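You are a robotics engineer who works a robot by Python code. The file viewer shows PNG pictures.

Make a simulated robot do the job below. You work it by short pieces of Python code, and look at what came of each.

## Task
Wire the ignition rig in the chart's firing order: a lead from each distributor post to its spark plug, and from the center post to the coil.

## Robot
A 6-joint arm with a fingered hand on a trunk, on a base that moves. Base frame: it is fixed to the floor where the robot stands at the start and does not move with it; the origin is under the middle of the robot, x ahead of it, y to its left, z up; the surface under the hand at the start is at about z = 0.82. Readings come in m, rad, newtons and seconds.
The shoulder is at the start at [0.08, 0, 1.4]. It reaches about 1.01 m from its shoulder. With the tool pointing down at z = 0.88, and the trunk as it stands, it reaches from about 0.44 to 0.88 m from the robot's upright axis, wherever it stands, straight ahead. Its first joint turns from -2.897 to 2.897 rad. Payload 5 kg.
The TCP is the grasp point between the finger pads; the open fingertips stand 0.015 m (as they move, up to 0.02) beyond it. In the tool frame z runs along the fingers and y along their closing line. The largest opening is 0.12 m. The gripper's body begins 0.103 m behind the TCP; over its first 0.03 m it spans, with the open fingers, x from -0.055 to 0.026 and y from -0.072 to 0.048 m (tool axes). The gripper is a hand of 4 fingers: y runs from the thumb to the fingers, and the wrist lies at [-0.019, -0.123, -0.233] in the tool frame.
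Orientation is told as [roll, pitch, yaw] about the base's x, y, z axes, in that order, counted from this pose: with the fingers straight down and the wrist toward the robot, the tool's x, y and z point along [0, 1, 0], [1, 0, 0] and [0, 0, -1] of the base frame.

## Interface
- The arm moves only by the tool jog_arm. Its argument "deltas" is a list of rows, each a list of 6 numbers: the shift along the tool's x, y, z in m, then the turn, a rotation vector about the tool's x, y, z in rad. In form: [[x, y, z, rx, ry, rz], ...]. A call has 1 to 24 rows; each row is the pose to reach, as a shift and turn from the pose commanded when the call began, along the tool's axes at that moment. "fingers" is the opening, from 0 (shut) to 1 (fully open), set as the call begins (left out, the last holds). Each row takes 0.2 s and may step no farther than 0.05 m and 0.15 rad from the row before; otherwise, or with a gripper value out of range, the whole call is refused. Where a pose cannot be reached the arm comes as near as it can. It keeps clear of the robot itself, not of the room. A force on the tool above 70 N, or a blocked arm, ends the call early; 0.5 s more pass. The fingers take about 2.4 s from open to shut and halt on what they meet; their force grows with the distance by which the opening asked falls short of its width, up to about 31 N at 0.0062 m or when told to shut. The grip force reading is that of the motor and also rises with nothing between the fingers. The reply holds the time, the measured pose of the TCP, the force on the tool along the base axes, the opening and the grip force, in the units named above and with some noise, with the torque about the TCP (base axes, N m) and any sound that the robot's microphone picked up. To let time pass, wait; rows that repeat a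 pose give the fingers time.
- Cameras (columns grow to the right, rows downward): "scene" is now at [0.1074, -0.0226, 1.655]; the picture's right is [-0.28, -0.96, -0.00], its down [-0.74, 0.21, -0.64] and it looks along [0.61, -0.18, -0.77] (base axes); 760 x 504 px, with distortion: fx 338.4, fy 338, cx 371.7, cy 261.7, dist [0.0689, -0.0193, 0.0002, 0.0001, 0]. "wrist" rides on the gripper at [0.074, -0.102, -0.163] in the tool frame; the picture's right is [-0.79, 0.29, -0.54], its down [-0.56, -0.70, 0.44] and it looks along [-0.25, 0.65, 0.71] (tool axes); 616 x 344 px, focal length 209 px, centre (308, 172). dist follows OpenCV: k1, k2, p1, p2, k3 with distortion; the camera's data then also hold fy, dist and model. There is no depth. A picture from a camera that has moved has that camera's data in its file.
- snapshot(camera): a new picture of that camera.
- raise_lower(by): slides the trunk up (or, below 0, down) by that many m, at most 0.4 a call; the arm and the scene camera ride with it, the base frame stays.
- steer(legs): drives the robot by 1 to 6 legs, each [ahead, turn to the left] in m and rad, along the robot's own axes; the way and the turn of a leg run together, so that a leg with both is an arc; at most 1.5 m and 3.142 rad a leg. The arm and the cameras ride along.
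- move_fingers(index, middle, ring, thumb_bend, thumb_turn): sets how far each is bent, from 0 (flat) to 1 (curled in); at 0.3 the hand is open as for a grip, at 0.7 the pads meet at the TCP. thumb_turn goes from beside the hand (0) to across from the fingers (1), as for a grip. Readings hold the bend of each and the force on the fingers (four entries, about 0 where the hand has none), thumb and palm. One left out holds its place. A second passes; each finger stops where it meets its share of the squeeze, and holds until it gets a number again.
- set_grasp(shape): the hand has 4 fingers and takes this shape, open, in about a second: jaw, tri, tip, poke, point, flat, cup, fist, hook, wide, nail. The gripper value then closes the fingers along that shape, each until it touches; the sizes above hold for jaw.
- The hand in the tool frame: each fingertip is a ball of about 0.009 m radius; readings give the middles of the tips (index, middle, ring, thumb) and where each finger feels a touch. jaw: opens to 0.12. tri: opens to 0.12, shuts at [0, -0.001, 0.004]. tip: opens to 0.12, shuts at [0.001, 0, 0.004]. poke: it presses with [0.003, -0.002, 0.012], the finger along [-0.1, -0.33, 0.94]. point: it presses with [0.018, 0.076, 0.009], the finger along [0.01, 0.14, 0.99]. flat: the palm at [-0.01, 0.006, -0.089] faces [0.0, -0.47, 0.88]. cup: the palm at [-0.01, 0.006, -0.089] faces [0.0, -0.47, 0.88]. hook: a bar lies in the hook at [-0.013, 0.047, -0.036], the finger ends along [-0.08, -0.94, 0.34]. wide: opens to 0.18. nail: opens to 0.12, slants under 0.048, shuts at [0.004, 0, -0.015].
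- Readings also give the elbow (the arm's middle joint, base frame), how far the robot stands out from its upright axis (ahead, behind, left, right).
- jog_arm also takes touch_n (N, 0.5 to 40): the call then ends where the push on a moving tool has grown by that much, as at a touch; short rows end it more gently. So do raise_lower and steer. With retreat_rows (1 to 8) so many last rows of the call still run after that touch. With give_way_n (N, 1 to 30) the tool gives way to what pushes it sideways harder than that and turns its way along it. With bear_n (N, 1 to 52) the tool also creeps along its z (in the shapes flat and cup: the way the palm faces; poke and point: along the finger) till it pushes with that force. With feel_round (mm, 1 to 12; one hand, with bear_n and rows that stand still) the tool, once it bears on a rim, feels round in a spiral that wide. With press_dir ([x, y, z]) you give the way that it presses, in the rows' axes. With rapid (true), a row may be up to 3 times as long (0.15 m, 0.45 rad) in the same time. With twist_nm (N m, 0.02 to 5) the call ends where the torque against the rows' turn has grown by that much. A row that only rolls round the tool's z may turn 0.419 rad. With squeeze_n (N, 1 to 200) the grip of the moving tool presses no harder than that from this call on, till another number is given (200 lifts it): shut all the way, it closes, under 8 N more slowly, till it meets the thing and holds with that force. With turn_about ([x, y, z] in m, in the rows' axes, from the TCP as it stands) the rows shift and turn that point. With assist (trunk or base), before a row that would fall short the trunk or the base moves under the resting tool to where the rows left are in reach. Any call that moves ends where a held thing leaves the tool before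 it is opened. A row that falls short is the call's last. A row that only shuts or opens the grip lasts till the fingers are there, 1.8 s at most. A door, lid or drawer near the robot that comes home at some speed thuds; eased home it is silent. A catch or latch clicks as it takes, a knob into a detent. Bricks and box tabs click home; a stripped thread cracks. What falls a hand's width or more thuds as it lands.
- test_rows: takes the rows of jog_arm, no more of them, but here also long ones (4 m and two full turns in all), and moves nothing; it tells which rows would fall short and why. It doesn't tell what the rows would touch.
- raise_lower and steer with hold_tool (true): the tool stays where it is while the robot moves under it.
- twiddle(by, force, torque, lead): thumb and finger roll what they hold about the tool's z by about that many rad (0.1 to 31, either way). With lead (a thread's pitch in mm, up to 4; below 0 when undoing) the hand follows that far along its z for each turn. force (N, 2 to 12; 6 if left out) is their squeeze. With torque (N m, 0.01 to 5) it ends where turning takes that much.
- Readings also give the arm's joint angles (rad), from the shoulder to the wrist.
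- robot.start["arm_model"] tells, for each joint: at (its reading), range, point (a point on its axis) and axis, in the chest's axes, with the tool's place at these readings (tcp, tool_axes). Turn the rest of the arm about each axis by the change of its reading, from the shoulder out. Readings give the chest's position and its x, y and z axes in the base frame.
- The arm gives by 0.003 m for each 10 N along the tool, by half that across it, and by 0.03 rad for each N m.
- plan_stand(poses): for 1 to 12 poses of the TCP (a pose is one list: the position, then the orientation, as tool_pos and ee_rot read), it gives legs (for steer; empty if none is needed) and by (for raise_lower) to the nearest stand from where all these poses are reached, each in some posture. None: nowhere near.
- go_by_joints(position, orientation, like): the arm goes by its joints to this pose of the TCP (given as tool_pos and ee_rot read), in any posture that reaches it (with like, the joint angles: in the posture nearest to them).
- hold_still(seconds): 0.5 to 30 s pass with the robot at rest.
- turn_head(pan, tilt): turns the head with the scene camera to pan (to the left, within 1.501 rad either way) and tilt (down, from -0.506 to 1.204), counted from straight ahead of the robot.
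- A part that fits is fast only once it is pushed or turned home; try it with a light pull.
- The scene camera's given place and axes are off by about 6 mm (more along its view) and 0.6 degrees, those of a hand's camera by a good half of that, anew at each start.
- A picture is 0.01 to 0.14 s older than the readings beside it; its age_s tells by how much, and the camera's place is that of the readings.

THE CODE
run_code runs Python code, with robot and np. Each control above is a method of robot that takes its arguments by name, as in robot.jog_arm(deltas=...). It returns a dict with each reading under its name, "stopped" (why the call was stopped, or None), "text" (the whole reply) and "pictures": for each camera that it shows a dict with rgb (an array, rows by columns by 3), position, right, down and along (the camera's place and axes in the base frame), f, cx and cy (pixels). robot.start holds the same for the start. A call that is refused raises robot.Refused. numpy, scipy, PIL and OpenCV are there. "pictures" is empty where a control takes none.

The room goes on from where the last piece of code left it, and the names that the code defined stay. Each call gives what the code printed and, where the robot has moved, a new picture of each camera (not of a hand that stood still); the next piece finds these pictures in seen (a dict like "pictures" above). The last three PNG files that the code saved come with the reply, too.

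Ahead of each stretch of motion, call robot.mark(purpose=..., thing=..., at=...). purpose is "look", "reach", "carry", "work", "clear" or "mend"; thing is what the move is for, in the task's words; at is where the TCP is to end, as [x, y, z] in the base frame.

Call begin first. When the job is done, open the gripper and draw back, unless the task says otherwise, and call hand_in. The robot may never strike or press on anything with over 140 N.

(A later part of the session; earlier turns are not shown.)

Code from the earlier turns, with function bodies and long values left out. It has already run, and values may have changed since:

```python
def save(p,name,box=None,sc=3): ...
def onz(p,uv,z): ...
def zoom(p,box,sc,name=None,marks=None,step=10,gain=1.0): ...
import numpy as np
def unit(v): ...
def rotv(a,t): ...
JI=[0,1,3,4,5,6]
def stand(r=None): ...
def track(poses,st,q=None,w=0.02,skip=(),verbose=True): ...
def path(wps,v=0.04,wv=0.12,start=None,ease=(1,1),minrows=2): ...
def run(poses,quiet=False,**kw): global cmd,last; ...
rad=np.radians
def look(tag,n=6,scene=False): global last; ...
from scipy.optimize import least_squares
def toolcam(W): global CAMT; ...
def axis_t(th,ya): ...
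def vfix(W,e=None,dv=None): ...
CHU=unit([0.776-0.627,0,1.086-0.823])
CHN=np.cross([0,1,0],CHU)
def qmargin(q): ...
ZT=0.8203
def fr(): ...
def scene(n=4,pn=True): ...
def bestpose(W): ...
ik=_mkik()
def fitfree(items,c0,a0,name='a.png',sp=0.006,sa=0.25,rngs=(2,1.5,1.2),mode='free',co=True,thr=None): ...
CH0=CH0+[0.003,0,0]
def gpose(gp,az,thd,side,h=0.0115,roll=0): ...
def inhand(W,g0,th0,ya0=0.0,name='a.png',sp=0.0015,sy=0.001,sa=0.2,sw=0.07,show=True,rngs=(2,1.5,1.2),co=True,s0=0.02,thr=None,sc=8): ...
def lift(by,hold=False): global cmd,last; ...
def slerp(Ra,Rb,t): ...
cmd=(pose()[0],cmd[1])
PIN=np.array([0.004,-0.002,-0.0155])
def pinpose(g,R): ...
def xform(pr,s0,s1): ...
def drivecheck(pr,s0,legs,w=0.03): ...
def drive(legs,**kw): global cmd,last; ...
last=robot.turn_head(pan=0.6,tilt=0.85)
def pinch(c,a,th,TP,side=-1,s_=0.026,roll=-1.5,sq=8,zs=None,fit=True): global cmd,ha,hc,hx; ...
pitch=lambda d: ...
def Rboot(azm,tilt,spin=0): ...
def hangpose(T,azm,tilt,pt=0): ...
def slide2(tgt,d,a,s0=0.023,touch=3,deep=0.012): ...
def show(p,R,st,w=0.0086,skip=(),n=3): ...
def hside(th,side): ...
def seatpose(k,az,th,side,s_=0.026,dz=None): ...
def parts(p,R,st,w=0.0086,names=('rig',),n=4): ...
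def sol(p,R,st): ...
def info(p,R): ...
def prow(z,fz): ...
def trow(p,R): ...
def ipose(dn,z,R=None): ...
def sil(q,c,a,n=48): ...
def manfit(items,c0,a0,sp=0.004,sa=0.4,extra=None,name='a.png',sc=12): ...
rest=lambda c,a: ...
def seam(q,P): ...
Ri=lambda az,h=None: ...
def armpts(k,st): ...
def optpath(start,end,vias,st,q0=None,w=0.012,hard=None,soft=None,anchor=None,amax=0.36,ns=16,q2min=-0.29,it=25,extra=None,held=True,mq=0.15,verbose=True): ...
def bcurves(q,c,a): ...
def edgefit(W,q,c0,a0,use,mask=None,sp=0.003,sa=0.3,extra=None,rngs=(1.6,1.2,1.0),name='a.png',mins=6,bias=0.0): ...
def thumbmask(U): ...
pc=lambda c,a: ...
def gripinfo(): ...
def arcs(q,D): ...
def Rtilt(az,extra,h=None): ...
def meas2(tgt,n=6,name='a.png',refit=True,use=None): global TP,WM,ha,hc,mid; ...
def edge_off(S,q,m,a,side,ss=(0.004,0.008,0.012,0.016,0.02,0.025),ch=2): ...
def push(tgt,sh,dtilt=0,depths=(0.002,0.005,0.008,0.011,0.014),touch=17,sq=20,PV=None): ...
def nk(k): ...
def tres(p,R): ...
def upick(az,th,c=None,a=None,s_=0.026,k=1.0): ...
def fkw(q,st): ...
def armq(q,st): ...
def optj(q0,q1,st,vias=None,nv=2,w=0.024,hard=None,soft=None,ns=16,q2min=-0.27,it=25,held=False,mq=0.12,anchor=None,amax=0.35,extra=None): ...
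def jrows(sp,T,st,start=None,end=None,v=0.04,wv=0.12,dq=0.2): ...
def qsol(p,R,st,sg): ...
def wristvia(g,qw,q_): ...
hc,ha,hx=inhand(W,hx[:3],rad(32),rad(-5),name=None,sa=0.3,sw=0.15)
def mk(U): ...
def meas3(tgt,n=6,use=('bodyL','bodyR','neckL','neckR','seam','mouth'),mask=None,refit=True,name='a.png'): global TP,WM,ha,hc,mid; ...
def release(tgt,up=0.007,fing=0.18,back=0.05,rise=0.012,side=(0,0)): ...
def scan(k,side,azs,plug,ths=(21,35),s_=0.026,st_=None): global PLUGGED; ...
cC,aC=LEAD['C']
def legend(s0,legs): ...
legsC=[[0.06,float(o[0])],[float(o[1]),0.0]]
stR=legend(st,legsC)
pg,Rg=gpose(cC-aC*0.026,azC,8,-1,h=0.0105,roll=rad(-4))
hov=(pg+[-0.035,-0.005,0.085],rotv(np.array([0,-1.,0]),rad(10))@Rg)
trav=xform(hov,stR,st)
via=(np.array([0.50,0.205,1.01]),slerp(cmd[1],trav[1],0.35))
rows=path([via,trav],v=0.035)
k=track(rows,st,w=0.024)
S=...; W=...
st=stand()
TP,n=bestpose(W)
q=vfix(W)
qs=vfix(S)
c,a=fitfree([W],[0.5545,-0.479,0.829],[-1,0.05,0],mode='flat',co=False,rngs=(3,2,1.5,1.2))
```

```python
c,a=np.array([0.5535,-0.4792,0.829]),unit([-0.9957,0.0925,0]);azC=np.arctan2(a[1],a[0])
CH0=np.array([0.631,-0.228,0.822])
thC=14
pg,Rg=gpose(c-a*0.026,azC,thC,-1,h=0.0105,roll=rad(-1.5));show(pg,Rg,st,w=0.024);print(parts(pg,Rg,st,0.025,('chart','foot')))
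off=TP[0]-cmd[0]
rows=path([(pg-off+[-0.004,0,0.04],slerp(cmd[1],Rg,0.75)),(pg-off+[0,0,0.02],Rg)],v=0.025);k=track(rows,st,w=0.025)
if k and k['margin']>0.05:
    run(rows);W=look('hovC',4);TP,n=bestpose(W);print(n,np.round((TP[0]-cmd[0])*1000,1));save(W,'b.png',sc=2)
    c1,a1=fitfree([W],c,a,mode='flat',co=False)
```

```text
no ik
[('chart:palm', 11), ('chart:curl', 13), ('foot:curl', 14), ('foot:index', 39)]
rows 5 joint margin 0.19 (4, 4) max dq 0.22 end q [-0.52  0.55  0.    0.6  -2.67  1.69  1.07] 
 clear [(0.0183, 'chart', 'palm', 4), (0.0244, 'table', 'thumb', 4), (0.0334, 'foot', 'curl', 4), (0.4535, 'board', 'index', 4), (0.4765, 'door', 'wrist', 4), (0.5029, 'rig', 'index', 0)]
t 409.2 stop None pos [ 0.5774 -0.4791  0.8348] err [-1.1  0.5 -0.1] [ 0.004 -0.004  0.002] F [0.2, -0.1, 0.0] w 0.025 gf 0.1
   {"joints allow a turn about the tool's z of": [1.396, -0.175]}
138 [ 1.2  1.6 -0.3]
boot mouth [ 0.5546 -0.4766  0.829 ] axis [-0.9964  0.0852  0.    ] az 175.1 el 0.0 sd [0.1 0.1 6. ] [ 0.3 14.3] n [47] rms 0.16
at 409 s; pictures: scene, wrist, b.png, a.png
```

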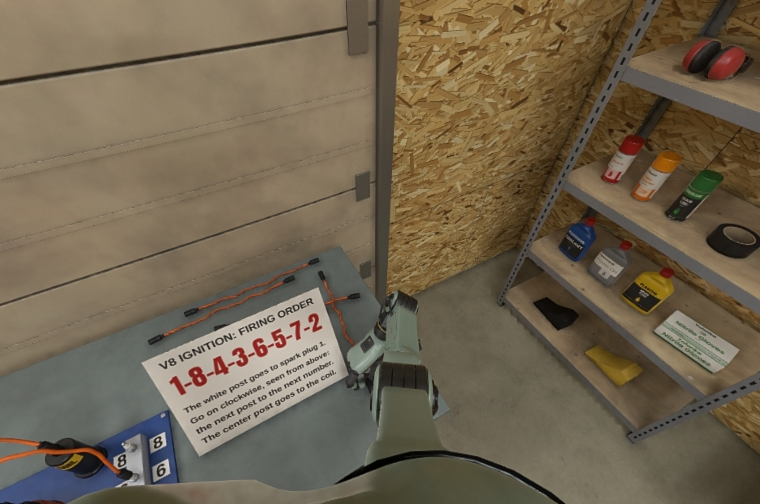

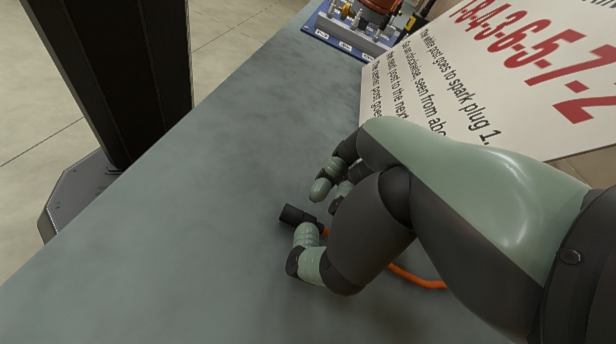

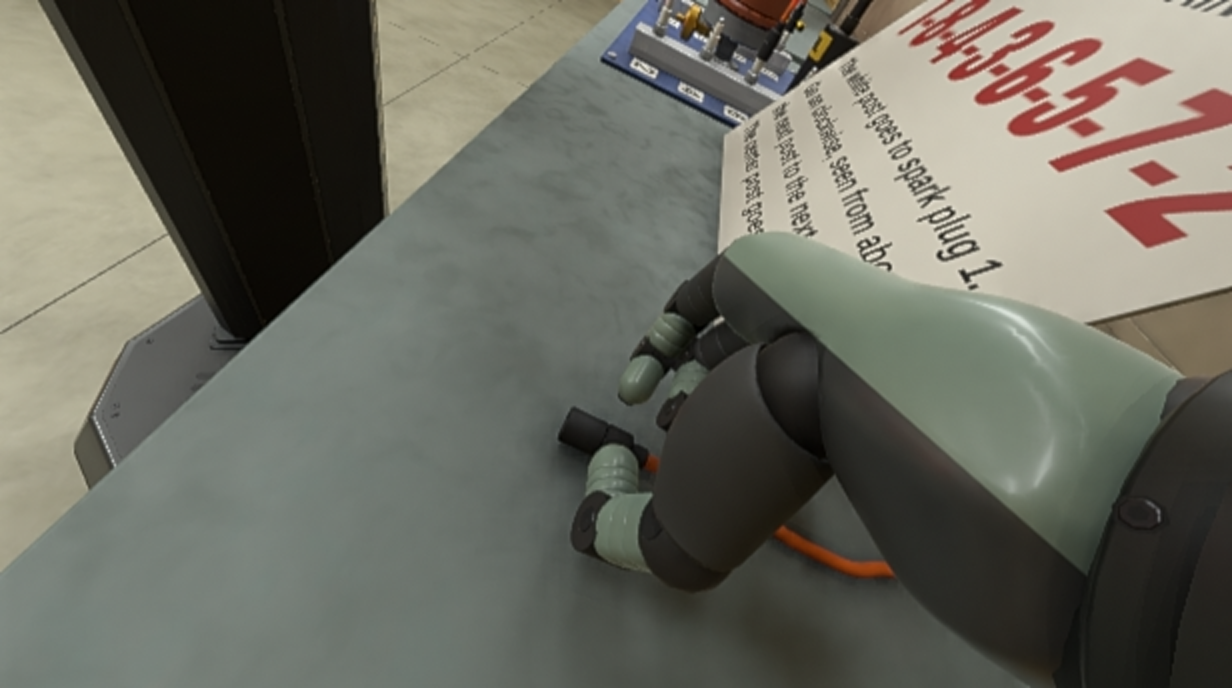

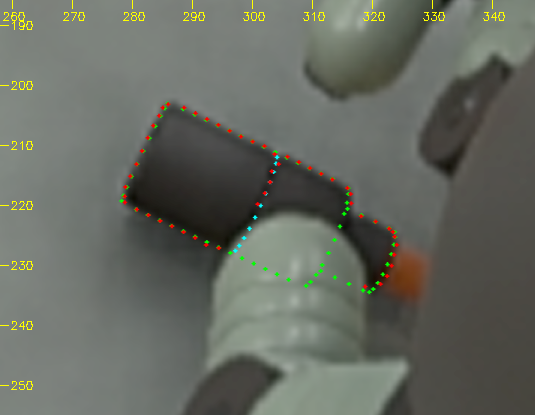

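```python
off=TP[0]-cmd[0]
pg,Rg=gpose(c1-a1*0.026,np.arctan2(a1[1],a1[0]),thC,-1,h=0.0105,roll=rad(-1.5));print(np.round((pg-off-cmd[0])*1000,1))
robot.mark(purpose="reach",thing="lead for plug 3",at=list(map(float,pg)))
lift(-0.012);st=stand();show(pg-[0,0,0.004],Rg,st)
TP=(cmd[0]+off,cmd[1])
W=pinch(c1,a1,thC,TP);ft=np.array(last['fingertips']);mid=(ft[0]*10.5+ft[3]*9)/19.5;gripinfo()
```

```text
[ -0.3   0.3 -20.4]
t 409.9 stop None pos [ 0.5781 -0.4805  0.8218] err [-0.4 -0.9 -1.1] [ 0.003 -0.006  0.004] F [-0.2, -0.6, -0.4] w 0.025 gf 0.1
   [ 0.579 -0.478  0.81 ] [-0.52  0.61  0.43  0.47 -1.6  -2.12] m0.40 | [-0.52  0.61  0.43 -2.67  1.6   1.02] m0.19 [(-0.0002, 'table', 'thumb'), (0.0067, 'chart', 'palm'), (0.0091, 'foot', 'curl')]
t 411.4 stop stopped in row 5: the force on the tool changed by as much as was asked; the commanded pose now lies on the row's line, as far along as the tool got pos [ 0.5787 -0.4797  0.8147] err [0. 0. 0.] [0. 0. 0.] F [-0.1, 0.7, 1.0] w 0.025 gf 0.0
   {'touch': [None, None, None, [-0.003, -0.0245, -0.0065]], "joints allow a turn about the tool's z of": [1.396, 0.0], 'stopped in row 5': "the force on the tool changed by as much as was asked; the commanded pose now lies on the row's line, as far along as the tool got"}
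[[ 0.5803 -0.4582  0.8295]
 [ 0.5773 -0.5026  0.831 ]]
t 413.8 stop None pos [ 0.5769 -0.4808  0.8141] err [-1.8 -1.1 -0.6] [-0.003  0.     0.006] F [0.8, 0.0, 3.6] w 0.0122 gf 7.8
   {'mean force': [-0.43, -0.32, 3.46], 'touch': [[0.0049, 0.0058, -0.0154], None, None, [0.0022, -0.0116, -0.015]], "joints allow a turn about the tool's z of": [1.396, 0.0]}
  fingers [6.3, 0.0, 0.0, 0.1, 9.1, 0.1] [0.0057, 0.013, -0.0144] [0.0036, -0.0182, -0.0174] [[0.0049, 0.0058, -0.0154], None, None, [0.0022, -0.0116, -0.015]]
inhand pt [  9.3  -2.8 -15.5] th 23.2 yaw -0.1 sd [0.27 0.54 0.84] [1.8 1.2] mouth [27.7 -2.8 -7.7] n 31 4 rms 0.26
s 24.3 off [ 0.6 -1.4 -1.5] theta 23.2 yaw -0.1
at 414 s; pictures: scene, wrist, a.png
```

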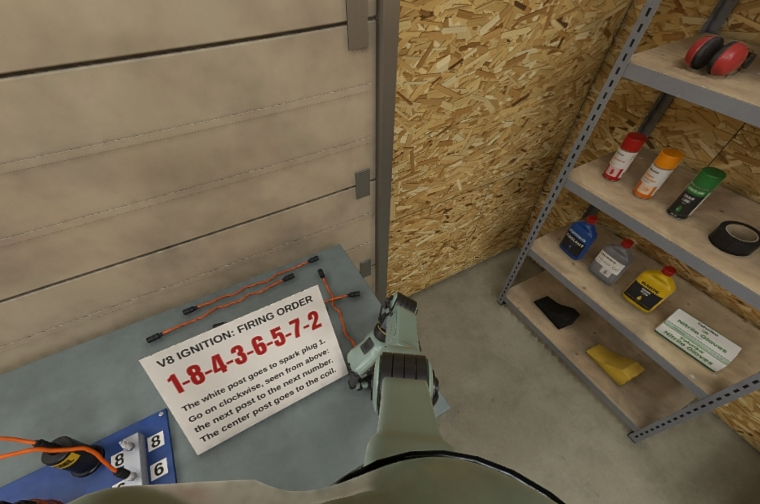

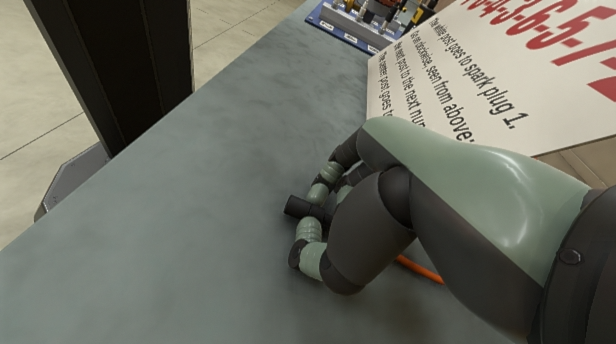

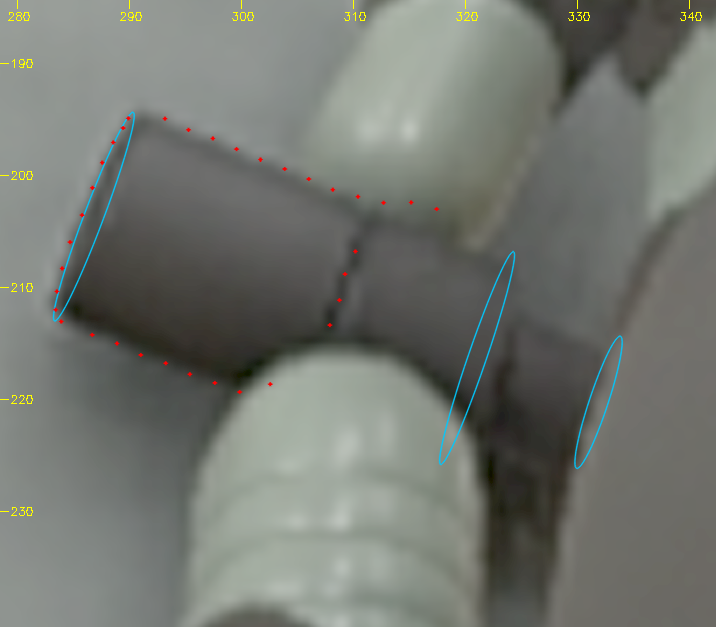

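```python
st=stand();hx[3]=rad(17);ha=axis_t(hx[3],0);hc=mid+ha*0.0245+[0.0005,-0.0005,-0.001]
res=[]
for gx,gy,gz in [(0.45,-0.5,1.28),(0.5,-0.52,1.32),(0.56,-0.52,1.34),(0.6,-0.52,1.36),(0.56,-0.58,1.33),(0.45,-0.58,1.26)]:
    for azm in(150,175,200):
        for tilt in(30,50,70,90,110):
            for spin in(-90,-60,-30,0,30,60,90):
                p,R=pinpose([gx,gy,gz],Rboot(azm,tilt,spin))
                for x in ik(p,R,st,False):
                    res.append((round(qmargin(x[0]),2),(gx,gy,gz),azm,tilt,spin,np.round(x[0][JI],2).tolist(),info(p,R)))
res.sort(key=lambda r:-r[0])
for g in sorted(set(r[1] for r in res)):
    for r in [r for r in res if r[1]==g and r[5][4]>0][:4]: print(r)
```

```text
(np.float64(0.11), (0.45, -0.58, 1.26), 150, 30, -90, [-0.91, 0.1, 2.42, 2.02, 1.9, 1.94], 'boot azm 150 tilt 30 | fingers az -129 down 15')
(np.float64(0.07), (0.45, -0.58, 1.26), 200, 90, -90, [-0.93, -0.01, 2.49, 2.16, 1.94, 0.69], 'boot azm -160 tilt 90 | fingers az -87 down 0')
(np.float64(0.07), (0.45, -0.58, 1.26), 200, 110, -90, [-0.99, -0.02, 2.35, 1.93, 1.94, 0.5], 'boot azm -160 tilt 110 | fingers az -86 down -6')
(np.float64(0.03), (0.45, -0.58, 1.26), 175, 50, -90, [-0.86, 0.05, 2.54, 2.26, 1.93, 1.42], 'boot azm 175 tilt 50 | fingers az -108 down 11')
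(np.float64(0.06), (0.45, -0.5, 1.28), 150, 110, 90, [-0.0, 0.11, 1.55, -0.74, 1.95, 2.5], 'boot azm 150 tilt 110 | fingers az 76 down -6')
(np.float64(-0.05), (0.45, -0.5, 1.28), 150, 30, -90, [-1.17, 0.13, 2.46, 1.79, 2.06, 1.91], 'boot azm 150 tilt 30 | fingers az -129 down 15')
(np.float64(-0.09), (0.45, -0.5, 1.28), 175, 50, -90, [-1.16, 0.09, 2.59, 2.0, 2.1, 1.43], 'boot azm 175 tilt 50 | fingers az -108 down 11')
(np.float64(-0.1), (0.45, -0.5, 1.28), 150, 90, 90, [-0.06, 0.21, 1.49, -0.68, 2.1, 2.25], 'boot azm 150 tilt 90 | fingers az 77 down 0')
(np.float64(0.17), (0.5, -0.52, 1.32), 150, 110, 90, [-0.08, 0.22, 1.53, -0.75, 1.84, 2.5], 'boot azm 150 tilt 110 | fingers az 76 down -6')
(np.float64(-0.0), (0.5, -0.52, 1.32), 150, 90, 90, [-0.12, 0.33, 1.44, -0.69, 2.01, 2.24], 'boot azm 150 tilt 90 | fingers az 77 down 0')
(np.float64(-0.04), (0.5, -0.52, 1.32), 150, 30, -90, [-1.1, 0.32, 2.35, 1.8, 2.05, 1.82], 'boot azm 150 tilt 30 | fingers az -129 down 15')
(np.float64(-0.05), (0.5, -0.52, 1.32), 175, 30, -90, [-1.1, 0.17, 2.62, 2.13, 1.93, 1.63], 'boot azm 175 tilt 30 | fingers az -104 down 15')
(np.float64(0.14), (0.56, -0.58, 1.33), 150, 110, 90, [-0.12, 0.44, 1.23, -0.78, 1.87, 2.42], 'boot azm 150 tilt 110 | fingers az 76 down -6')
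(np.float64(0.13), (0.56, -0.58, 1.33), 175, 30, -90, [-0.92, 0.3, 2.44, 2.3, 1.85, 1.63], 'boot azm 175 tilt 30 | fingers az -104 down 15')
(np.float64(0.04), (0.56, -0.58, 1.33), 150, 30, -90, [-0.96, 0.44, 2.16, 1.95, 1.96, 1.86], 'boot azm 150 tilt 30 | fingers az -129 down 15')
(np.float64(0.03), (0.56, -0.58, 1.33), 200, 50, -90, [-0.83, 0.3, 2.53, 2.57, 1.97, 1.1], 'boot azm -160 tilt 50 | fingers az -83 down 11')
(np.float64(0.25), (0.56, -0.52, 1.34), 150, 110, 90, [-0.18, 0.31, 1.46, -0.79, 1.75, 2.45], 'boot azm 150 tilt 110 | fingers az 76 down -6')
(np.float64(0.08), (0.56, -0.52, 1.34), 175, 30, -90, [-1.11, 0.32, 2.46, 2.13, 1.93, 1.63], 'boot azm 175 tilt 30 | fingers az -104 down 15')
(np.float64(0.06), (0.56, -0.52, 1.34), 150, 90, 90, [-0.22, 0.42, 1.35, -0.74, 1.94, 2.17], 'boot azm 150 tilt 90 | fingers az 77 down 0')
(np.float64(-0.0), (0.56, -0.52, 1.34), 150, 110, 60, [-0.15, 0.49, 1.51, -1.09, 2.01, 2.67], 'boot azm 150 tilt 110 | fingers az 88 down 20')
(np.float64(0.31), (0.6, -0.52, 1.36), 150, 110, 90, [-0.24, 0.38, 1.42, -0.8, 1.69, 2.42], 'boot azm 150 tilt 110 | fingers az 76 down -6')
(np.float64(0.11), (0.6, -0.52, 1.36), 150, 90, 90, [-0.27, 0.5, 1.28, -0.76, 1.9, 2.14], 'boot azm 150 tilt 90 | fingers az 77 down 0')
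(np.float64(0.08), (0.6, -0.52, 1.36), 175, 30, -90, [-1.11, 0.43, 2.35, 2.13, 1.93, 1.63], 'boot azm 175 tilt 30 | fingers az -104 down 15')
(np.float64(0.05), (0.6, -0.52, 1.36), 150, 110, 60, [-0.21, 0.56, 1.44, -1.12, 1.96, 2.65], 'boot azm 150 tilt 110 | fingers az 88 down 20')
at 414 s; pictures: none, as the robot has not moved
```

```python
st=stand()
stF=np.array([-0.04,0.145,rad(-25),st[3]])
o=least_squares(lambda v:legend(st,[[v[0],v[1]],[v[2],v[3]]])[:3]-stF[:3] if False else np.r_[legend(st,[[v[0],v[1]],[v[2],v[3]]])[:3]-stF[:3],0.3*(v[2]+0.07)],[-0.38,0,-0.06,0.7]).x
legsB=[[float(o[0]),float(o[1])],[float(o[2]),float(o[3])]];print(legsB)
def standsof(s0,legs,n=5):
    out=[np.array(s0)]
    for L,T in legs:
        for i in range(n): out.append(legend(out[-1],[[L/n,T/n]]))
    return out
SS=standsof(st,legsB,3)
res=[]
for g in [(0.50,-0.50,1.05),(0.45,-0.50,1.05),(0.50,-0.50,1.12),(0.45,-0.48,1.0),(0.45,-0.48,1.12),(0.52,-0.48,1.0)]:
    for azm in(150,175):
        for tilt in(30,45,60,75):
            for spin in(-60,-30,0,30):
                p,R=pinpose(g,Rboot(azm,tilt,spin));ms=[];qq=[]
                for s_ in SS:
                    kk=[x for x in ik(p,R,s_,False) if x[0][5]>0]
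                    ms.append(qmargin(kk[0][0]) if kk else -9);qq.append(np.round(kk[0][0][JI],2).tolist() if kk else None)
                res.append((round(min(ms),2),g,azm,tilt,spin,qq[0],qq[-1],info(p,R)))
res.sort(key=lambda r:-r[0])
for r in res[:14]: print(r)
```

```text
[[-0.36887490005036666, -0.07140860716221263], [-0.07, 0.746473644712065]]
(np.float64(0.06), (0.5, -0.5, 1.12), 175, 45, -30, [-0.37, -0.09, 2.44, -2.67, 1.94, 1.29], [0.6, 1.0, 0.65, -2.61, 1.45, 0.72], 'boot azm 175 tilt 45 | fingers az -57 down 52')
(np.float64(0.03), (0.52, -0.48, 1.0), 150, 45, -60, [-1.02, -0.15, 2.05, 2.59, 1.56, 2.29], [0.33, 0.8, 0.63, 2.82, 0.87, 1.84], 'boot azm 150 tilt 45 | fingers az -111 down 33')
(np.float64(0.02), (0.45, -0.48, 1.0), 150, 60, -60, [-0.92, -0.19, 2.12, 2.69, 1.78, 2.1], [0.38, 0.81, 0.66, 2.83, 1.13, 1.69], 'boot azm 150 tilt 60 | fingers az -121 down 34')
(np.float64(0.01), (0.45, -0.5, 1.05), 150, 60, -60, [-0.86, -0.14, 2.23, 2.69, 1.9, 1.98], [0.4, 0.85, 0.74, 2.85, 1.23, 1.63], 'boot azm 150 tilt 60 | fingers az -121 down 34')
(np.float64(0.01), (0.5, -0.5, 1.12), 175, 30, -30, [-0.23, -0.26, 2.47, -2.48, 1.66, 1.11], [0.66, 0.86, 0.84, -2.38, 1.4, 0.63], 'boot azm 175 tilt 30 | fingers az -45 down 42')
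(np.float64(0.01), (0.45, -0.48, 1.12), 175, 45, -30, [-0.29, -0.22, 2.56, -2.63, 1.96, 1.23], [0.64, 0.83, 1.0, -2.61, 1.63, 0.77], 'boot azm 175 tilt 45 | fingers az -57 down 52')
(np.float64(0.0), (0.45, -0.48, 1.0), 175, 75, -60, [-0.92, -0.17, 2.1, 2.76, 1.86, 1.62], [0.37, 0.85, 0.59, 2.85, 1.19, 1.2], 'boot azm 175 tilt 75 | fingers az -106 down 33')
(np.float64(-0.01), (0.45, -0.5, 1.05), 175, 75, -60, [-0.86, -0.12, 2.21, 2.74, 1.99, 1.5], [0.39, 0.88, 0.67, 2.87, 1.3, 1.14], 'boot azm 175 tilt 75 | fingers az -106 down 33')
(np.float64(-0.01), (0.52, -0.48, 1.0), 150, 30, -60, [-1.1, -0.28, 2.07, 2.42, 1.32, 2.53], [0.35, 0.61, 0.91, 2.86, 0.7, 1.88], 'boot azm 150 tilt 30 | fingers az -102 down 29')
(np.float64(-0.02), (0.45, -0.5, 1.05), 175, 45, -30, [-0.23, -0.29, 2.37, -2.65, 1.76, 1.06], [0.66, 0.9, 0.66, -2.6, 1.4, 0.62], 'boot azm 175 tilt 45 | fingers az -57 down 52')
(np.float64(-0.03), (0.5, -0.5, 1.05), 150, 45, -60, [-0.95, -0.16, 2.2, 2.61, 1.66, 2.16], [0.37, 0.77, 0.85, 2.89, 1.03, 1.73], 'boot azm 150 tilt 45 | fingers az -111 down 33')
(np.float64(-0.03), (0.45, -0.48, 1.12), 150, 30, 0, [0.08, -0.3, 2.45, -2.14, 1.85, 1.08], [0.77, 0.86, 0.79, -2.2, 1.57, 0.67], 'boot azm 150 tilt 30 | fingers az -30 down 47')
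(np.float64(-0.03), (0.45, -0.48, 1.12), 150, 45, 0, [-0.03, -0.15, 2.42, -2.23, 2.04, 1.38], [0.72, 1.1, 0.38, -2.36, 1.56, 0.73], 'boot azm 150 tilt 45 | fingers az -30 down 62')
(np.float64(-0.05), (0.5, -0.5, 1.12), 150, 45, -60, [-0.95, -0.07, 2.35, 2.59, 1.86, 2.04], [0.37, 0.78, 1.04, 2.91, 1.22, 1.68], 'boot azm 150 tilt 45 | fingers az -111 down 33')
at 414 s; pictures: none, as the robot has not moved
```

```python
st=stand();res=[]
for g in [(0.36,-0.60,1.0),(0.36,-0.60,1.05),(0.38,-0.62,1.05),(0.38,-0.62,1.1),(0.38,-0.58,1.0)]:
    for azm in(140,155,170,185):
        for tilt in(45,55,65,75,85):
            for spin in(-45,-30,-15,0,15):
                p,R=pinpose(g,Rboot(azm,tilt,spin))
                for x in ik(p,R,st,False):
                    if x[0][5]>0 and x[0][4]<0: res.append((round(qmargin(x[0]),2),g,azm,tilt,spin,np.round(x[0][JI],2).tolist(),info(p,R)))
res.sort(key=lambda r:-r[0])
for g in sorted(set(r[1] for r in res)):
    for r in [r for r in res if r[1]==g][:5]: print(r)
```

```text
(np.float64(0.13), (0.36, -0.6, 1.0), 140, 55, -15, [0.2, -0.14, 2.12, -2.59, 1.88, 1.16], 'boot azm 140 tilt 55 | fingers az -80 down 68')
(np.float64(0.1), (0.36, -0.6, 1.0), 170, 55, -30, [0.11, -0.16, 2.16, -2.73, 1.91, 0.8], 'boot azm 170 tilt 55 | fingers az -74 down 58')
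(np.float64(0.09), (0.36, -0.6, 1.0), 155, 45, -15, [0.3, -0.15, 2.09, -2.45, 1.91, 0.82], 'boot azm 155 tilt 45 | fingers az -54 down 59')
(np.float64(0.07), (0.36, -0.6, 1.0), 155, 55, -30, [0.08, -0.2, 2.19, -2.78, 1.8, 1.06], 'boot azm 155 tilt 55 | fingers az -89 down 58')
(np.float64(0.05), (0.36, -0.6, 1.0), 140, 45, 0, [0.38, -0.11, 1.99, -2.3, 1.96, 0.91], 'boot azm 140 tilt 45 | fingers az -40 down 62')
(np.float64(0.08), (0.36, -0.6, 1.05), 140, 45, -15, [0.28, -0.19, 2.27, -2.47, 1.87, 1.12], 'boot azm 140 tilt 45 | fingers az -69 down 59')
(np.float64(0.06), (0.36, -0.6, 1.05), 155, 55, -30, [0.08, -0.14, 2.3, -2.76, 1.95, 1.12], 'boot azm 155 tilt 55 | fingers az -89 down 58')
(np.float64(0.06), (0.36, -0.6, 1.05), 170, 45, -30, [0.24, -0.17, 2.28, -2.54, 1.95, 0.78], 'boot azm 170 tilt 45 | fingers az -62 down 52')
(np.float64(0.05), (0.36, -0.6, 1.05), 185, 55, -45, [0.06, -0.22, 2.35, -2.81, 1.88, 0.69], 'boot azm -175 tilt 55 | fingers az -73 down 46')
(np.float64(0.04), (0.36, -0.6, 1.05), 155, 45, -30, [0.19, -0.23, 2.33, -2.62, 1.8, 1.01], 'boot azm 155 tilt 45 | fingers az -77 down 52')
(np.float64(0.14), (0.38, -0.62, 1.05), 140, 45, -15, [0.23, -0.13, 2.22, -2.49, 1.85, 1.16], 'boot azm 140 tilt 45 | fingers az -69 down 59')
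(np.float64(0.1), (0.38, -0.62, 1.05), 155, 45, -30, [0.14, -0.17, 2.28, -2.64, 1.79, 1.06], 'boot azm 155 tilt 45 | fingers az -77 down 52')
(np.float64(0.08), (0.38, -0.62, 1.05), 170, 45, -30, [0.19, -0.11, 2.22, -2.55, 1.93, 0.82], 'boot azm 170 tilt 45 | fingers az -62 down 52')
(np.float64(0.07), (0.38, -0.62, 1.05), 155, 55, -30, [0.04, -0.08, 2.24, -2.77, 1.94, 1.15], 'boot azm 155 tilt 55 | fingers az -89 down 58')
(np.float64(0.07), (0.38, -0.62, 1.05), 185, 45, -45, [0.16, -0.2, 2.29, -2.62, 1.8, 0.65], 'boot azm -175 tilt 45 | fingers az -63 down 43')
(np.float64(0.1), (0.38, -0.62, 1.1), 140, 45, -30, [0.06, -0.14, 2.42, -2.76, 1.82, 1.39], 'boot azm 140 tilt 45 | fingers az -92 down 52')
(np.float64(0.09), (0.38, -0.62, 1.1), 170, 45, -45, [0.07, -0.18, 2.43, -2.74, 1.82, 0.99], 'boot azm 170 tilt 45 | fingers az -78 down 43')
(np.float64(0.07), (0.38, -0.62, 1.1), 155, 45, -30, [0.14, -0.1, 2.38, -2.61, 1.94, 1.14], 'boot azm 155 tilt 45 | fingers az -77 down 52')
(np.float64(0.06), (0.38, -0.62, 1.1), 185, 45, -45, [0.16, -0.13, 2.39, -2.6, 1.95, 0.74], 'boot azm -175 tilt 45 | fingers az -63 down 43')
(np.float64(0.03), (0.38, -0.62, 1.1), 140, 45, -15, [0.23, -0.06, 2.32, -2.45, 1.98, 1.27], 'boot azm 140 tilt 45 | fingers az -69 down 59')
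(np.float64(0.1), (0.38, -0.58, 1.0), 140, 45, 0, [0.31, -0.15, 2.04, -2.31, 1.91, 0.96], 'boot azm 140 tilt 45 | fingers az -40 down 62')
(np.float64(0.1), (0.38, -0.58, 1.0), 140, 55, -15, [0.12, -0.17, 2.15, -2.6, 1.84, 1.23], 'boot azm 140 tilt 55 | fingers az -80 down 68')
(np.float64(0.08), (0.38, -0.58, 1.0), 155, 45, -15, [0.22, -0.19, 2.12, -2.46, 1.86, 0.87], 'boot azm 155 tilt 45 | fingers az -54 down 59')
(np.float64(0.08), (0.38, -0.58, 1.0), 170, 55, -30, [0.02, -0.19, 2.18, -2.74, 1.87, 0.88], 'boot azm 170 tilt 55 | fingers az -74 down 58')
(np.float64(0.08), (0.38, -0.58, 1.0), 185, 45, -30, [0.18, -0.19, 2.14, -2.54, 1.93, 0.53], 'boot azm -175 tilt 45 | fingers az -47 down 52')
at 414 s; pictures: none, as the robot has not moved
```

```python
g0=cmd[0]+cmd[1]@PIN
E_=pinpose([0.38,-0.61,1.02],Rboot(160,53,-24))
v1=pinpose(g0+[-0.006,-0.001,0.022],cmd[1]);v2=pinpose([0.515,-0.505,0.90],slerp(cmd[1],E_[1],0.4))
vs=optpath(v1,E_,[(v2[0]+v2[1]@PIN,v2[1])],st,q0=qsol(*v1,st,1),hard={'table':0.02,'chart':0.03},q2min=-0.2,mq=0.16,w=0.012,ns=12)
rows=path([v1]+vs+[E_],v=0.03,wv=0.1);k=track(rows,st,w=0.012);print(np.round(k['qs'],2))
```

```text
cost 1.57 in 1s [[0.514, -0.578, 0.885]]
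rows 17 joint margin 0.07 (16, 5) max dq 0.19 end q [ 0.11 -0.1   0.    2.15 -2.64  1.94  0.98] 
 clear [(0.0139, 'table', 'thumb', 0), (0.0161, 'chart', 'palm', 0), (0.0239, 'foot', 'curl', 0), (0.4547, 'board', 'index', 0), (0.4794, 'door', 'wrist', 0), (0.5, 'rig', 'fore', 16)]
[[-0.51  0.54  0.    0.62 -2.67  1.7   1.07]
 [-0.5   0.46  0.    0.81 -2.66  1.8   1.12]
 [-0.45  0.4   0.    0.96 -2.65  1.82  1.19]
 [-0.42  0.35  0.    1.05 -2.64  1.8   1.25]
 [-0.38  0.32  0.    1.13 -2.64  1.78  1.3 ]
 [-0.35  0.28  0.    1.2  -2.64  1.75  1.35]
 [-0.32  0.24  0.    1.27 -2.64  1.72  1.4 ]
 [-0.29  0.2   0.    1.35 -2.65  1.68  1.44]
 [-0.25  0.16  0.    1.43 -2.66  1.64  1.47]
 [-0.21  0.1   0.    1.55 -2.69  1.64  1.43]
 [-0.16  0.05  0.    1.68 -2.69  1.67  1.38]
 [-0.11  0.    0.    1.79 -2.7   1.71  1.32]
 [-0.06 -0.03  0.    1.89 -2.69  1.76  1.25]
 [-0.01 -0.06  0.    1.98 -2.68  1.81  1.17]
 [ 0.05 -0.08  0.    2.06 -2.67  1.87  1.08]
 [ 0.09 -0.09  0.    2.12 -2.65  1.91  1.01]
 [ 0.11 -0.1   0.    2.15 -2.64  1.94  0.98]]
at 414 s; pictures: none, as the robot has not moved
```

```python
robot.mark(purpose="carry",thing="lead for plug 3",at=list(map(float,E_[0])))
r=run(rows,squeeze_n=16);fr()
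W=look('liftC',4);S=scene();ft=np.array(last['fingertips']);mid=(ft[0]*10.5+ft[3]*9)/19.5
hc,ha,hx=inhand(W,hx[:3],hx[3],hx[4]);gripinfo();zoom(S,(290,240,520,480),4,'b.png',gain=1.2,step=20);save(W,'c.png',sc=2)
```

```text
t 417.6 stop None pos [ 0.386  -0.6173  1.0063] err [-0.6  0.1 -1. ] [-0.004  0.004  0.005] F [0.3, 0.1, -0.3] w 0.0092 gf 16.1
   {'touch': [[0.0049, 0.0069, -0.0151], None, None, [0.0041, -0.0102, -0.0158]], "joints allow a turn about the tool's z of": [0.698, -0.175]}
  fingers [14.0, 0.0, 0.0, 0.1, 14.5, 0.0] [0.0059, 0.0133, -0.0143] [0.0021, -0.0168, -0.017] [[0.0049, 0.0069, -0.0151], None, None, [0.0041, -0.0102, -0.0158]]
inhand pt [  9.7  -3.3 -14.6] th 29.0 yaw 8.8 sd [0.23 0.43 0.65] [1.7 1. ] mouth [27.  -0.3 -5. ] n 41 0 rms 0.20
s 24.8 off [ 1.4 -3.5 -1.4] theta 29.0 yaw 8.8
at 418 s; pictures: scene, wrist, a.png, b.png, c.png
```

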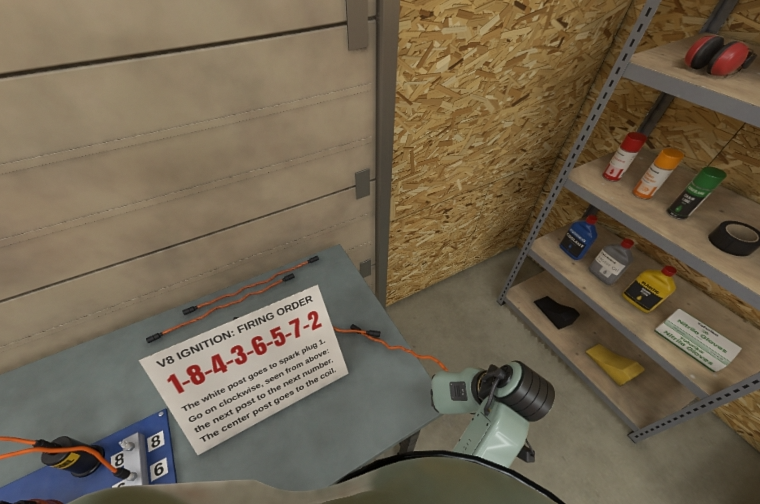

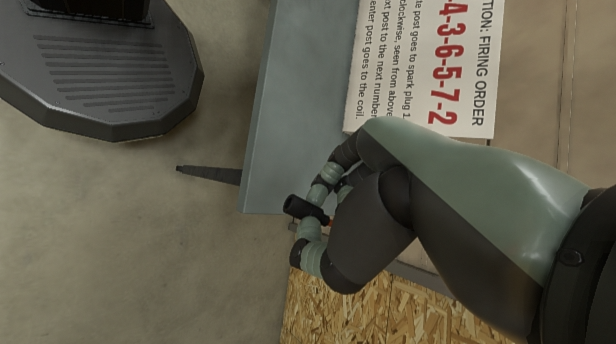

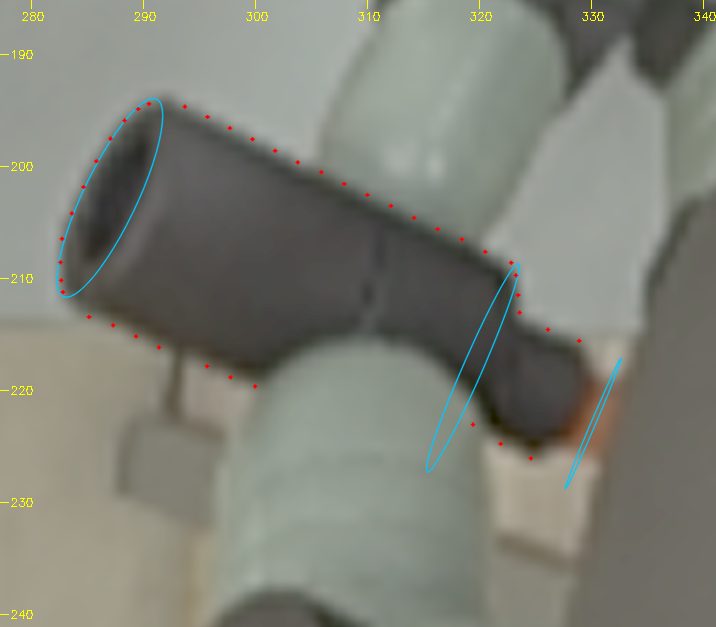

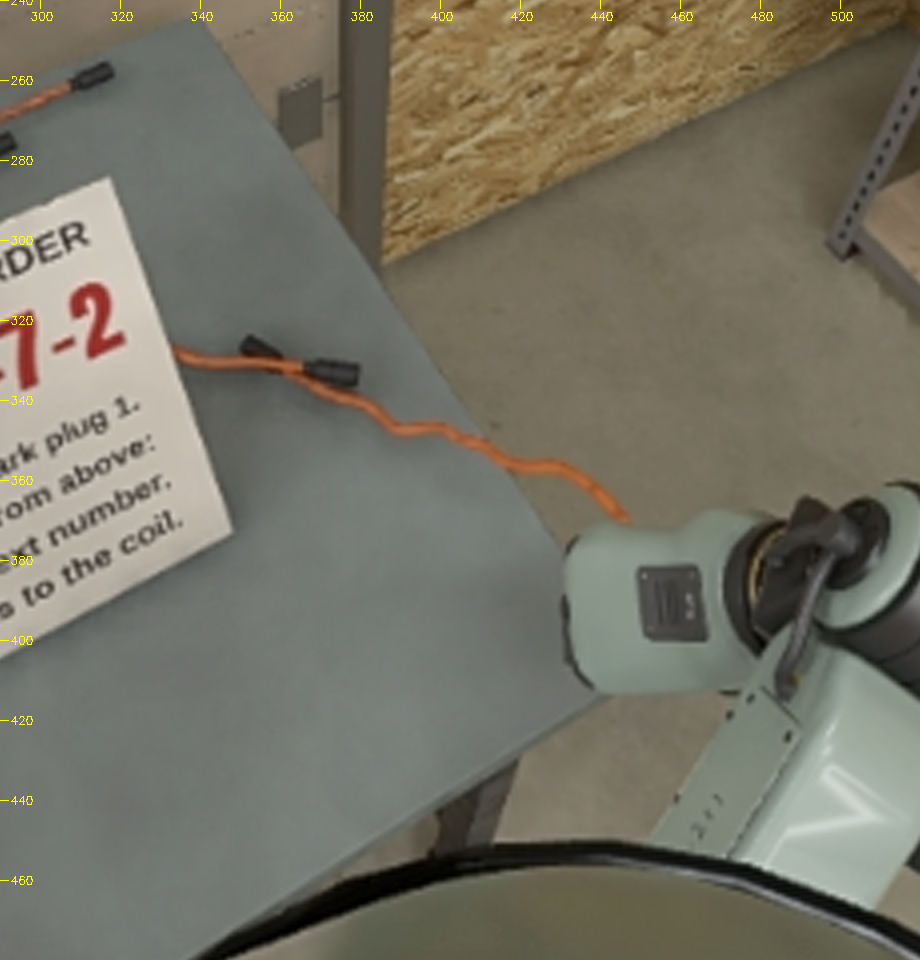

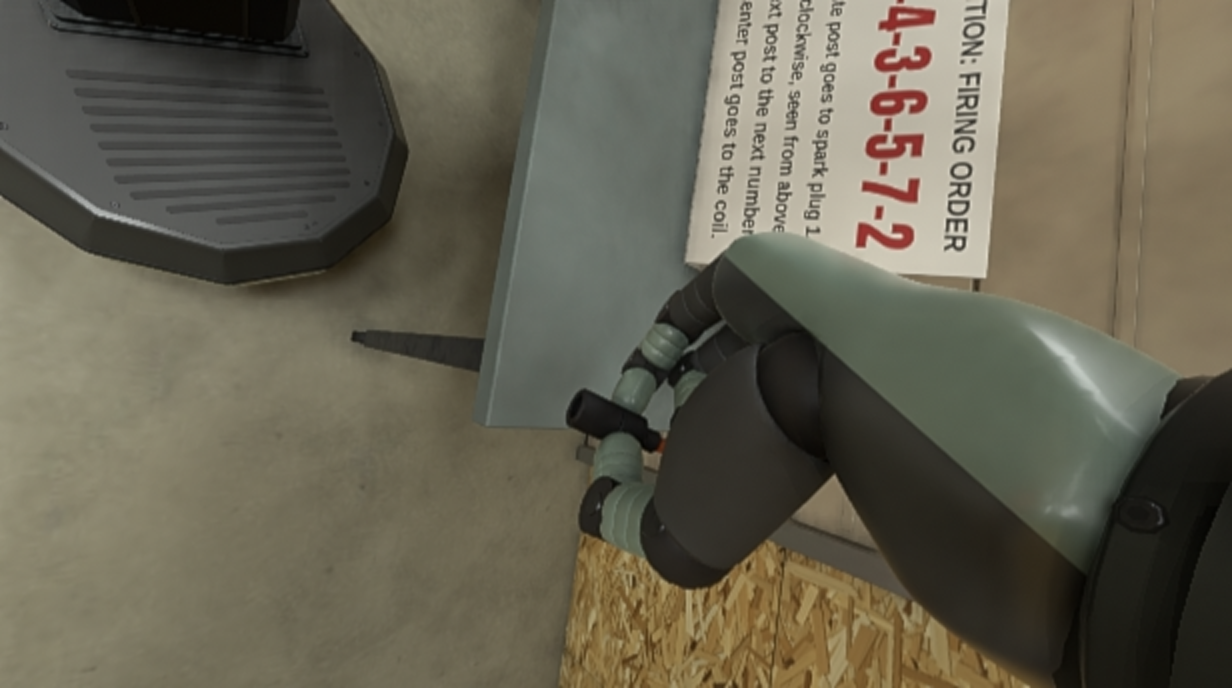

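```python
hc,ha,hx=inhand(W,[0.009,-0.002,-0.016],rad(0),0,co=False,rngs=(3,2,1.5,1.2),name='b.png');gripinfo()
hc,ha=edgefit(W,toolcam(W),hc,ha,('bodyL','bodyR','neckL','neckR','seam','mouth'),mask=thumbmask,extra=lambda c,a:[((c-a*0.025)[1]-mid[1])/0.0007],rngs=(2,1.5,1.2,1.0));gripinfo()
qs=vfix(S)
print('C far',onz(qs,(351,326),0.829),'D mouth',onz(qs,(379.5,333.5),0.835),'D neck',onz(qs,(366,332),0.835),'D cable',onz(qs,(334,328.5),0.825),'chart',onz(qs,(347.8,373),ZT+0.003),onz(qs,(317,284.5),1.086))
print(info(*cmd))
```

```text
inhand pt [  9.2  -2.1 -13. ] th -2.6 yaw -10.4 sd [0.21 0.36 0.54] [1.1 0.6] mouth [ 28.8  -5.7 -13.9] n 42 1 rms 0.05
s 25.1 off [ 0.  -0.6  2.8] theta -2.6 yaw -10.4
mouth [ 29.5  -5.6 -13.5] axis [ 0.979 -0.192 -0.074] sd [0.4 0.4 0.6] [0.4 1.2] {'bodyL': (18, -0.02), 'bodyR': (9, -0.02), 'neckL': (3, 0.08), 'seam': (6, 0.1), 'mouth': (3, 0.01)}
s 25.6 off [ 0.3 -0.1  3.9] theta -4.3 yaw -11.1
C far [ 0.7671 -0.5143  0.829 ] D mouth [ 0.6959 -0.5801  0.835 ] D neck [ 0.7213 -0.5452  0.835 ] D cable [ 0.7879 -0.4629  0.825 ] chart [ 0.6346 -0.4377  0.8233] [ 0.7823 -0.4375  1.086 ]
boot azm 162 tilt 77 | fingers az -73 down 61
at 418 s; pictures: b.png, a.png
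```

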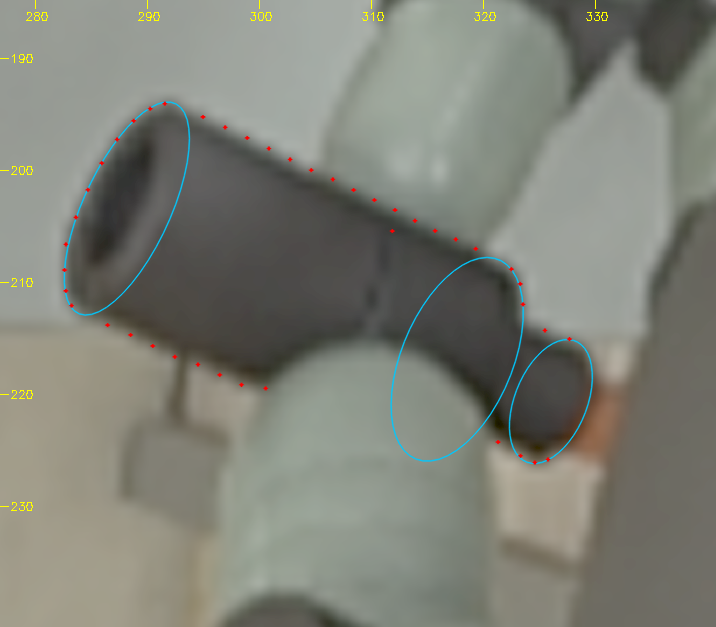

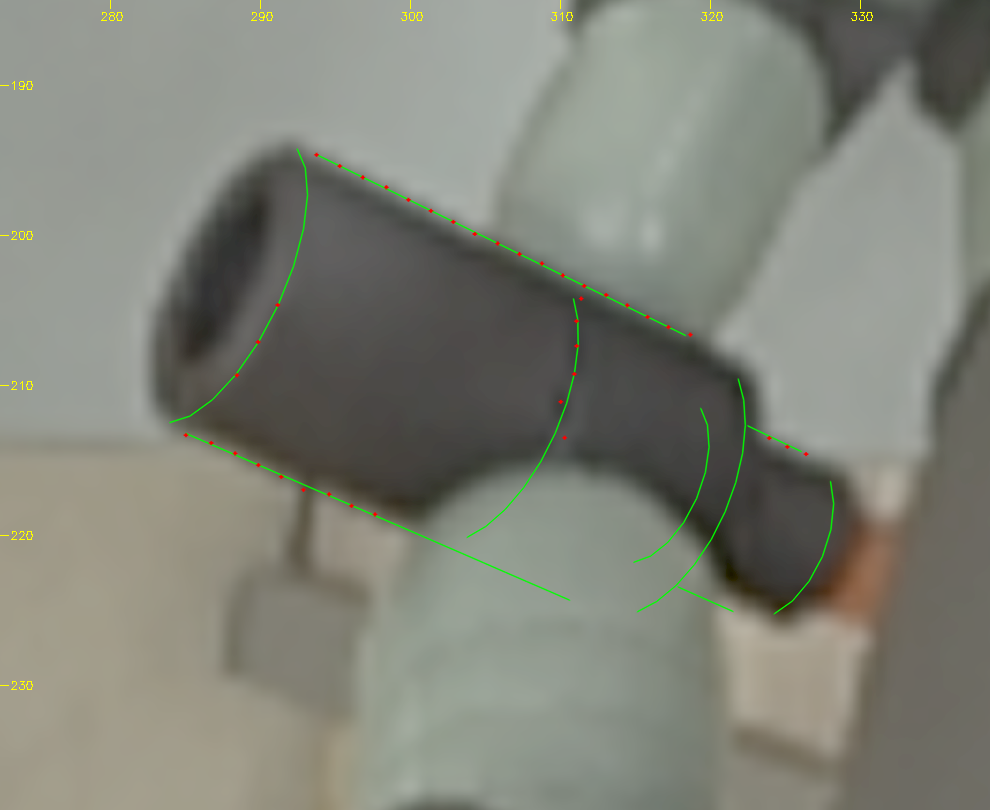

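```python
hx[3]=rad(-3);hx[4]=rad(-9);ha=axis_t(hx[3],hx[4]);hc=mid+ha*0.0253+[0,0,0.001]
st=stand();q0=np.array(last['joint angles']);print(q0)
for dq in ([0.22,0,0,0,0,0,0],[0.22,0,0,0,0.0,-0.05,-0.3],[0.22,0.0,0,0.05,0.0,-0.05,-0.4],[0.22,0.0,0,0.08,0.05,-0.03,-0.35]):
    p,R=fkw(q0+dq,st);print(np.round(p+R@PIN,3),info(p,R))
print([(az,parts(*seatpose('P3',az,-3,-1),stand(),names=('rig','cab_a','cab_c','cab_e','cab_b'),n=2)) for az in(-90,-80,-70,-60)])
```

```text
[ 0.106 -0.096  0.     2.142 -2.649  1.932  0.972]
[ 0.312 -0.644  1.018] boot azm 148 tilt 75 | fingers az -86 down 61
[ 0.32  -0.666  1.023] boot azm 165 tilt 70 | fingers az -74 down 51
[ 0.323 -0.674  1.043] boot azm 172 tilt 69 | fingers az -70 down 45
[ 0.332 -0.667  1.056] boot azm 171 tilt 67 | fingers az -68 down 45
[(-90, [('rig:thumb', 2), ('cab_e:palm', 2)]), (-80, [('rig:cam', -11), ('rig:thumb', 2)]), (-70, [('rig:cam', 2), ('rig:thumb', 3)]), (-60, [('rig:thumb', 1), ('rig:ttip', 6)])]
at 418 s; pictures: none, as the robot has not moved
```

```python
p1,R1=fkw(q0+[0.24,0.0,0,0.04,0.0,-0.03,-0.25],st);p0,R0_=fkw(q0,st)
E2=(cmd[0]+p1-p0,R1@R0_.T@cmd[1]);rows=path([E2],v=0.025,wv=0.08);k=track(rows,st,w=0.01)
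robot.mark(purpose="carry",thing="lead for plug 3",at=list(map(float,E2[0])))
r=run(rows);fr()
W=look('liftC2',4);S=scene();ft=np.array(last['fingertips']);mid=(ft[0]*10.5+ft[3]*9)/19.5
hc,ha,hx=inhand(W,hx[:3],hx[3],hx[4],co=False,rngs=(3,2,1.5,1.2));gripinfo();zoom(S,(290,260,520,480),4,'b.png',gain=1.2,step=20)
```

```text
rows 6 joint margin 0.08 (2, 5) max dq 0.06 end q [ 0.35 -0.09  0.    2.19 -2.64  1.91  0.73] 
 clear [(0.1868, 'table', 'index', 0), (0.3148, 'chart', 'index', 0), (0.3151, 'foot', 'index', 0), (0.4641, 'board', 'fore', 2), (0.4989, 'rig', 'fore', 2), (0.5691, 'cab_b', 'fore', 2)]
t 419.9 stop None pos [ 0.3172 -0.6763  1.0253] err [ 0.4 -0.2 -1.8] [0.001 0.004 0.003] F [-0.5, 0.2, -0.1] w 0.0098 gf 16.4
   {'touch': [[0.0053, 0.007, -0.0154], None, None, [0.005, -0.01, -0.0164]], "joints allow a turn about the tool's z of": [0.873, -0.349]}
  fingers [14.0, 0.0, 0.0, 0.0, 14.0, 0.1] [0.0061, 0.0117, -0.0136] [0.0053, -0.0177, -0.0171] [[0.0053, 0.007, -0.0154], None, None, [0.005, -0.01, -0.0164]]
inhand pt [ 11.2  -2.2 -13.9] th -9.7 yaw -4.3 sd [0.22 0.39 0.57] [0.8 0.6] mouth [ 30.9  -3.7 -17.3] n 47 1 rms 0.09
s 25.2 off [0.4 0.  2.1] theta -9.7 yaw -4.3
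at 420 s; pictures: scene, wrist, a.png, b.png
```

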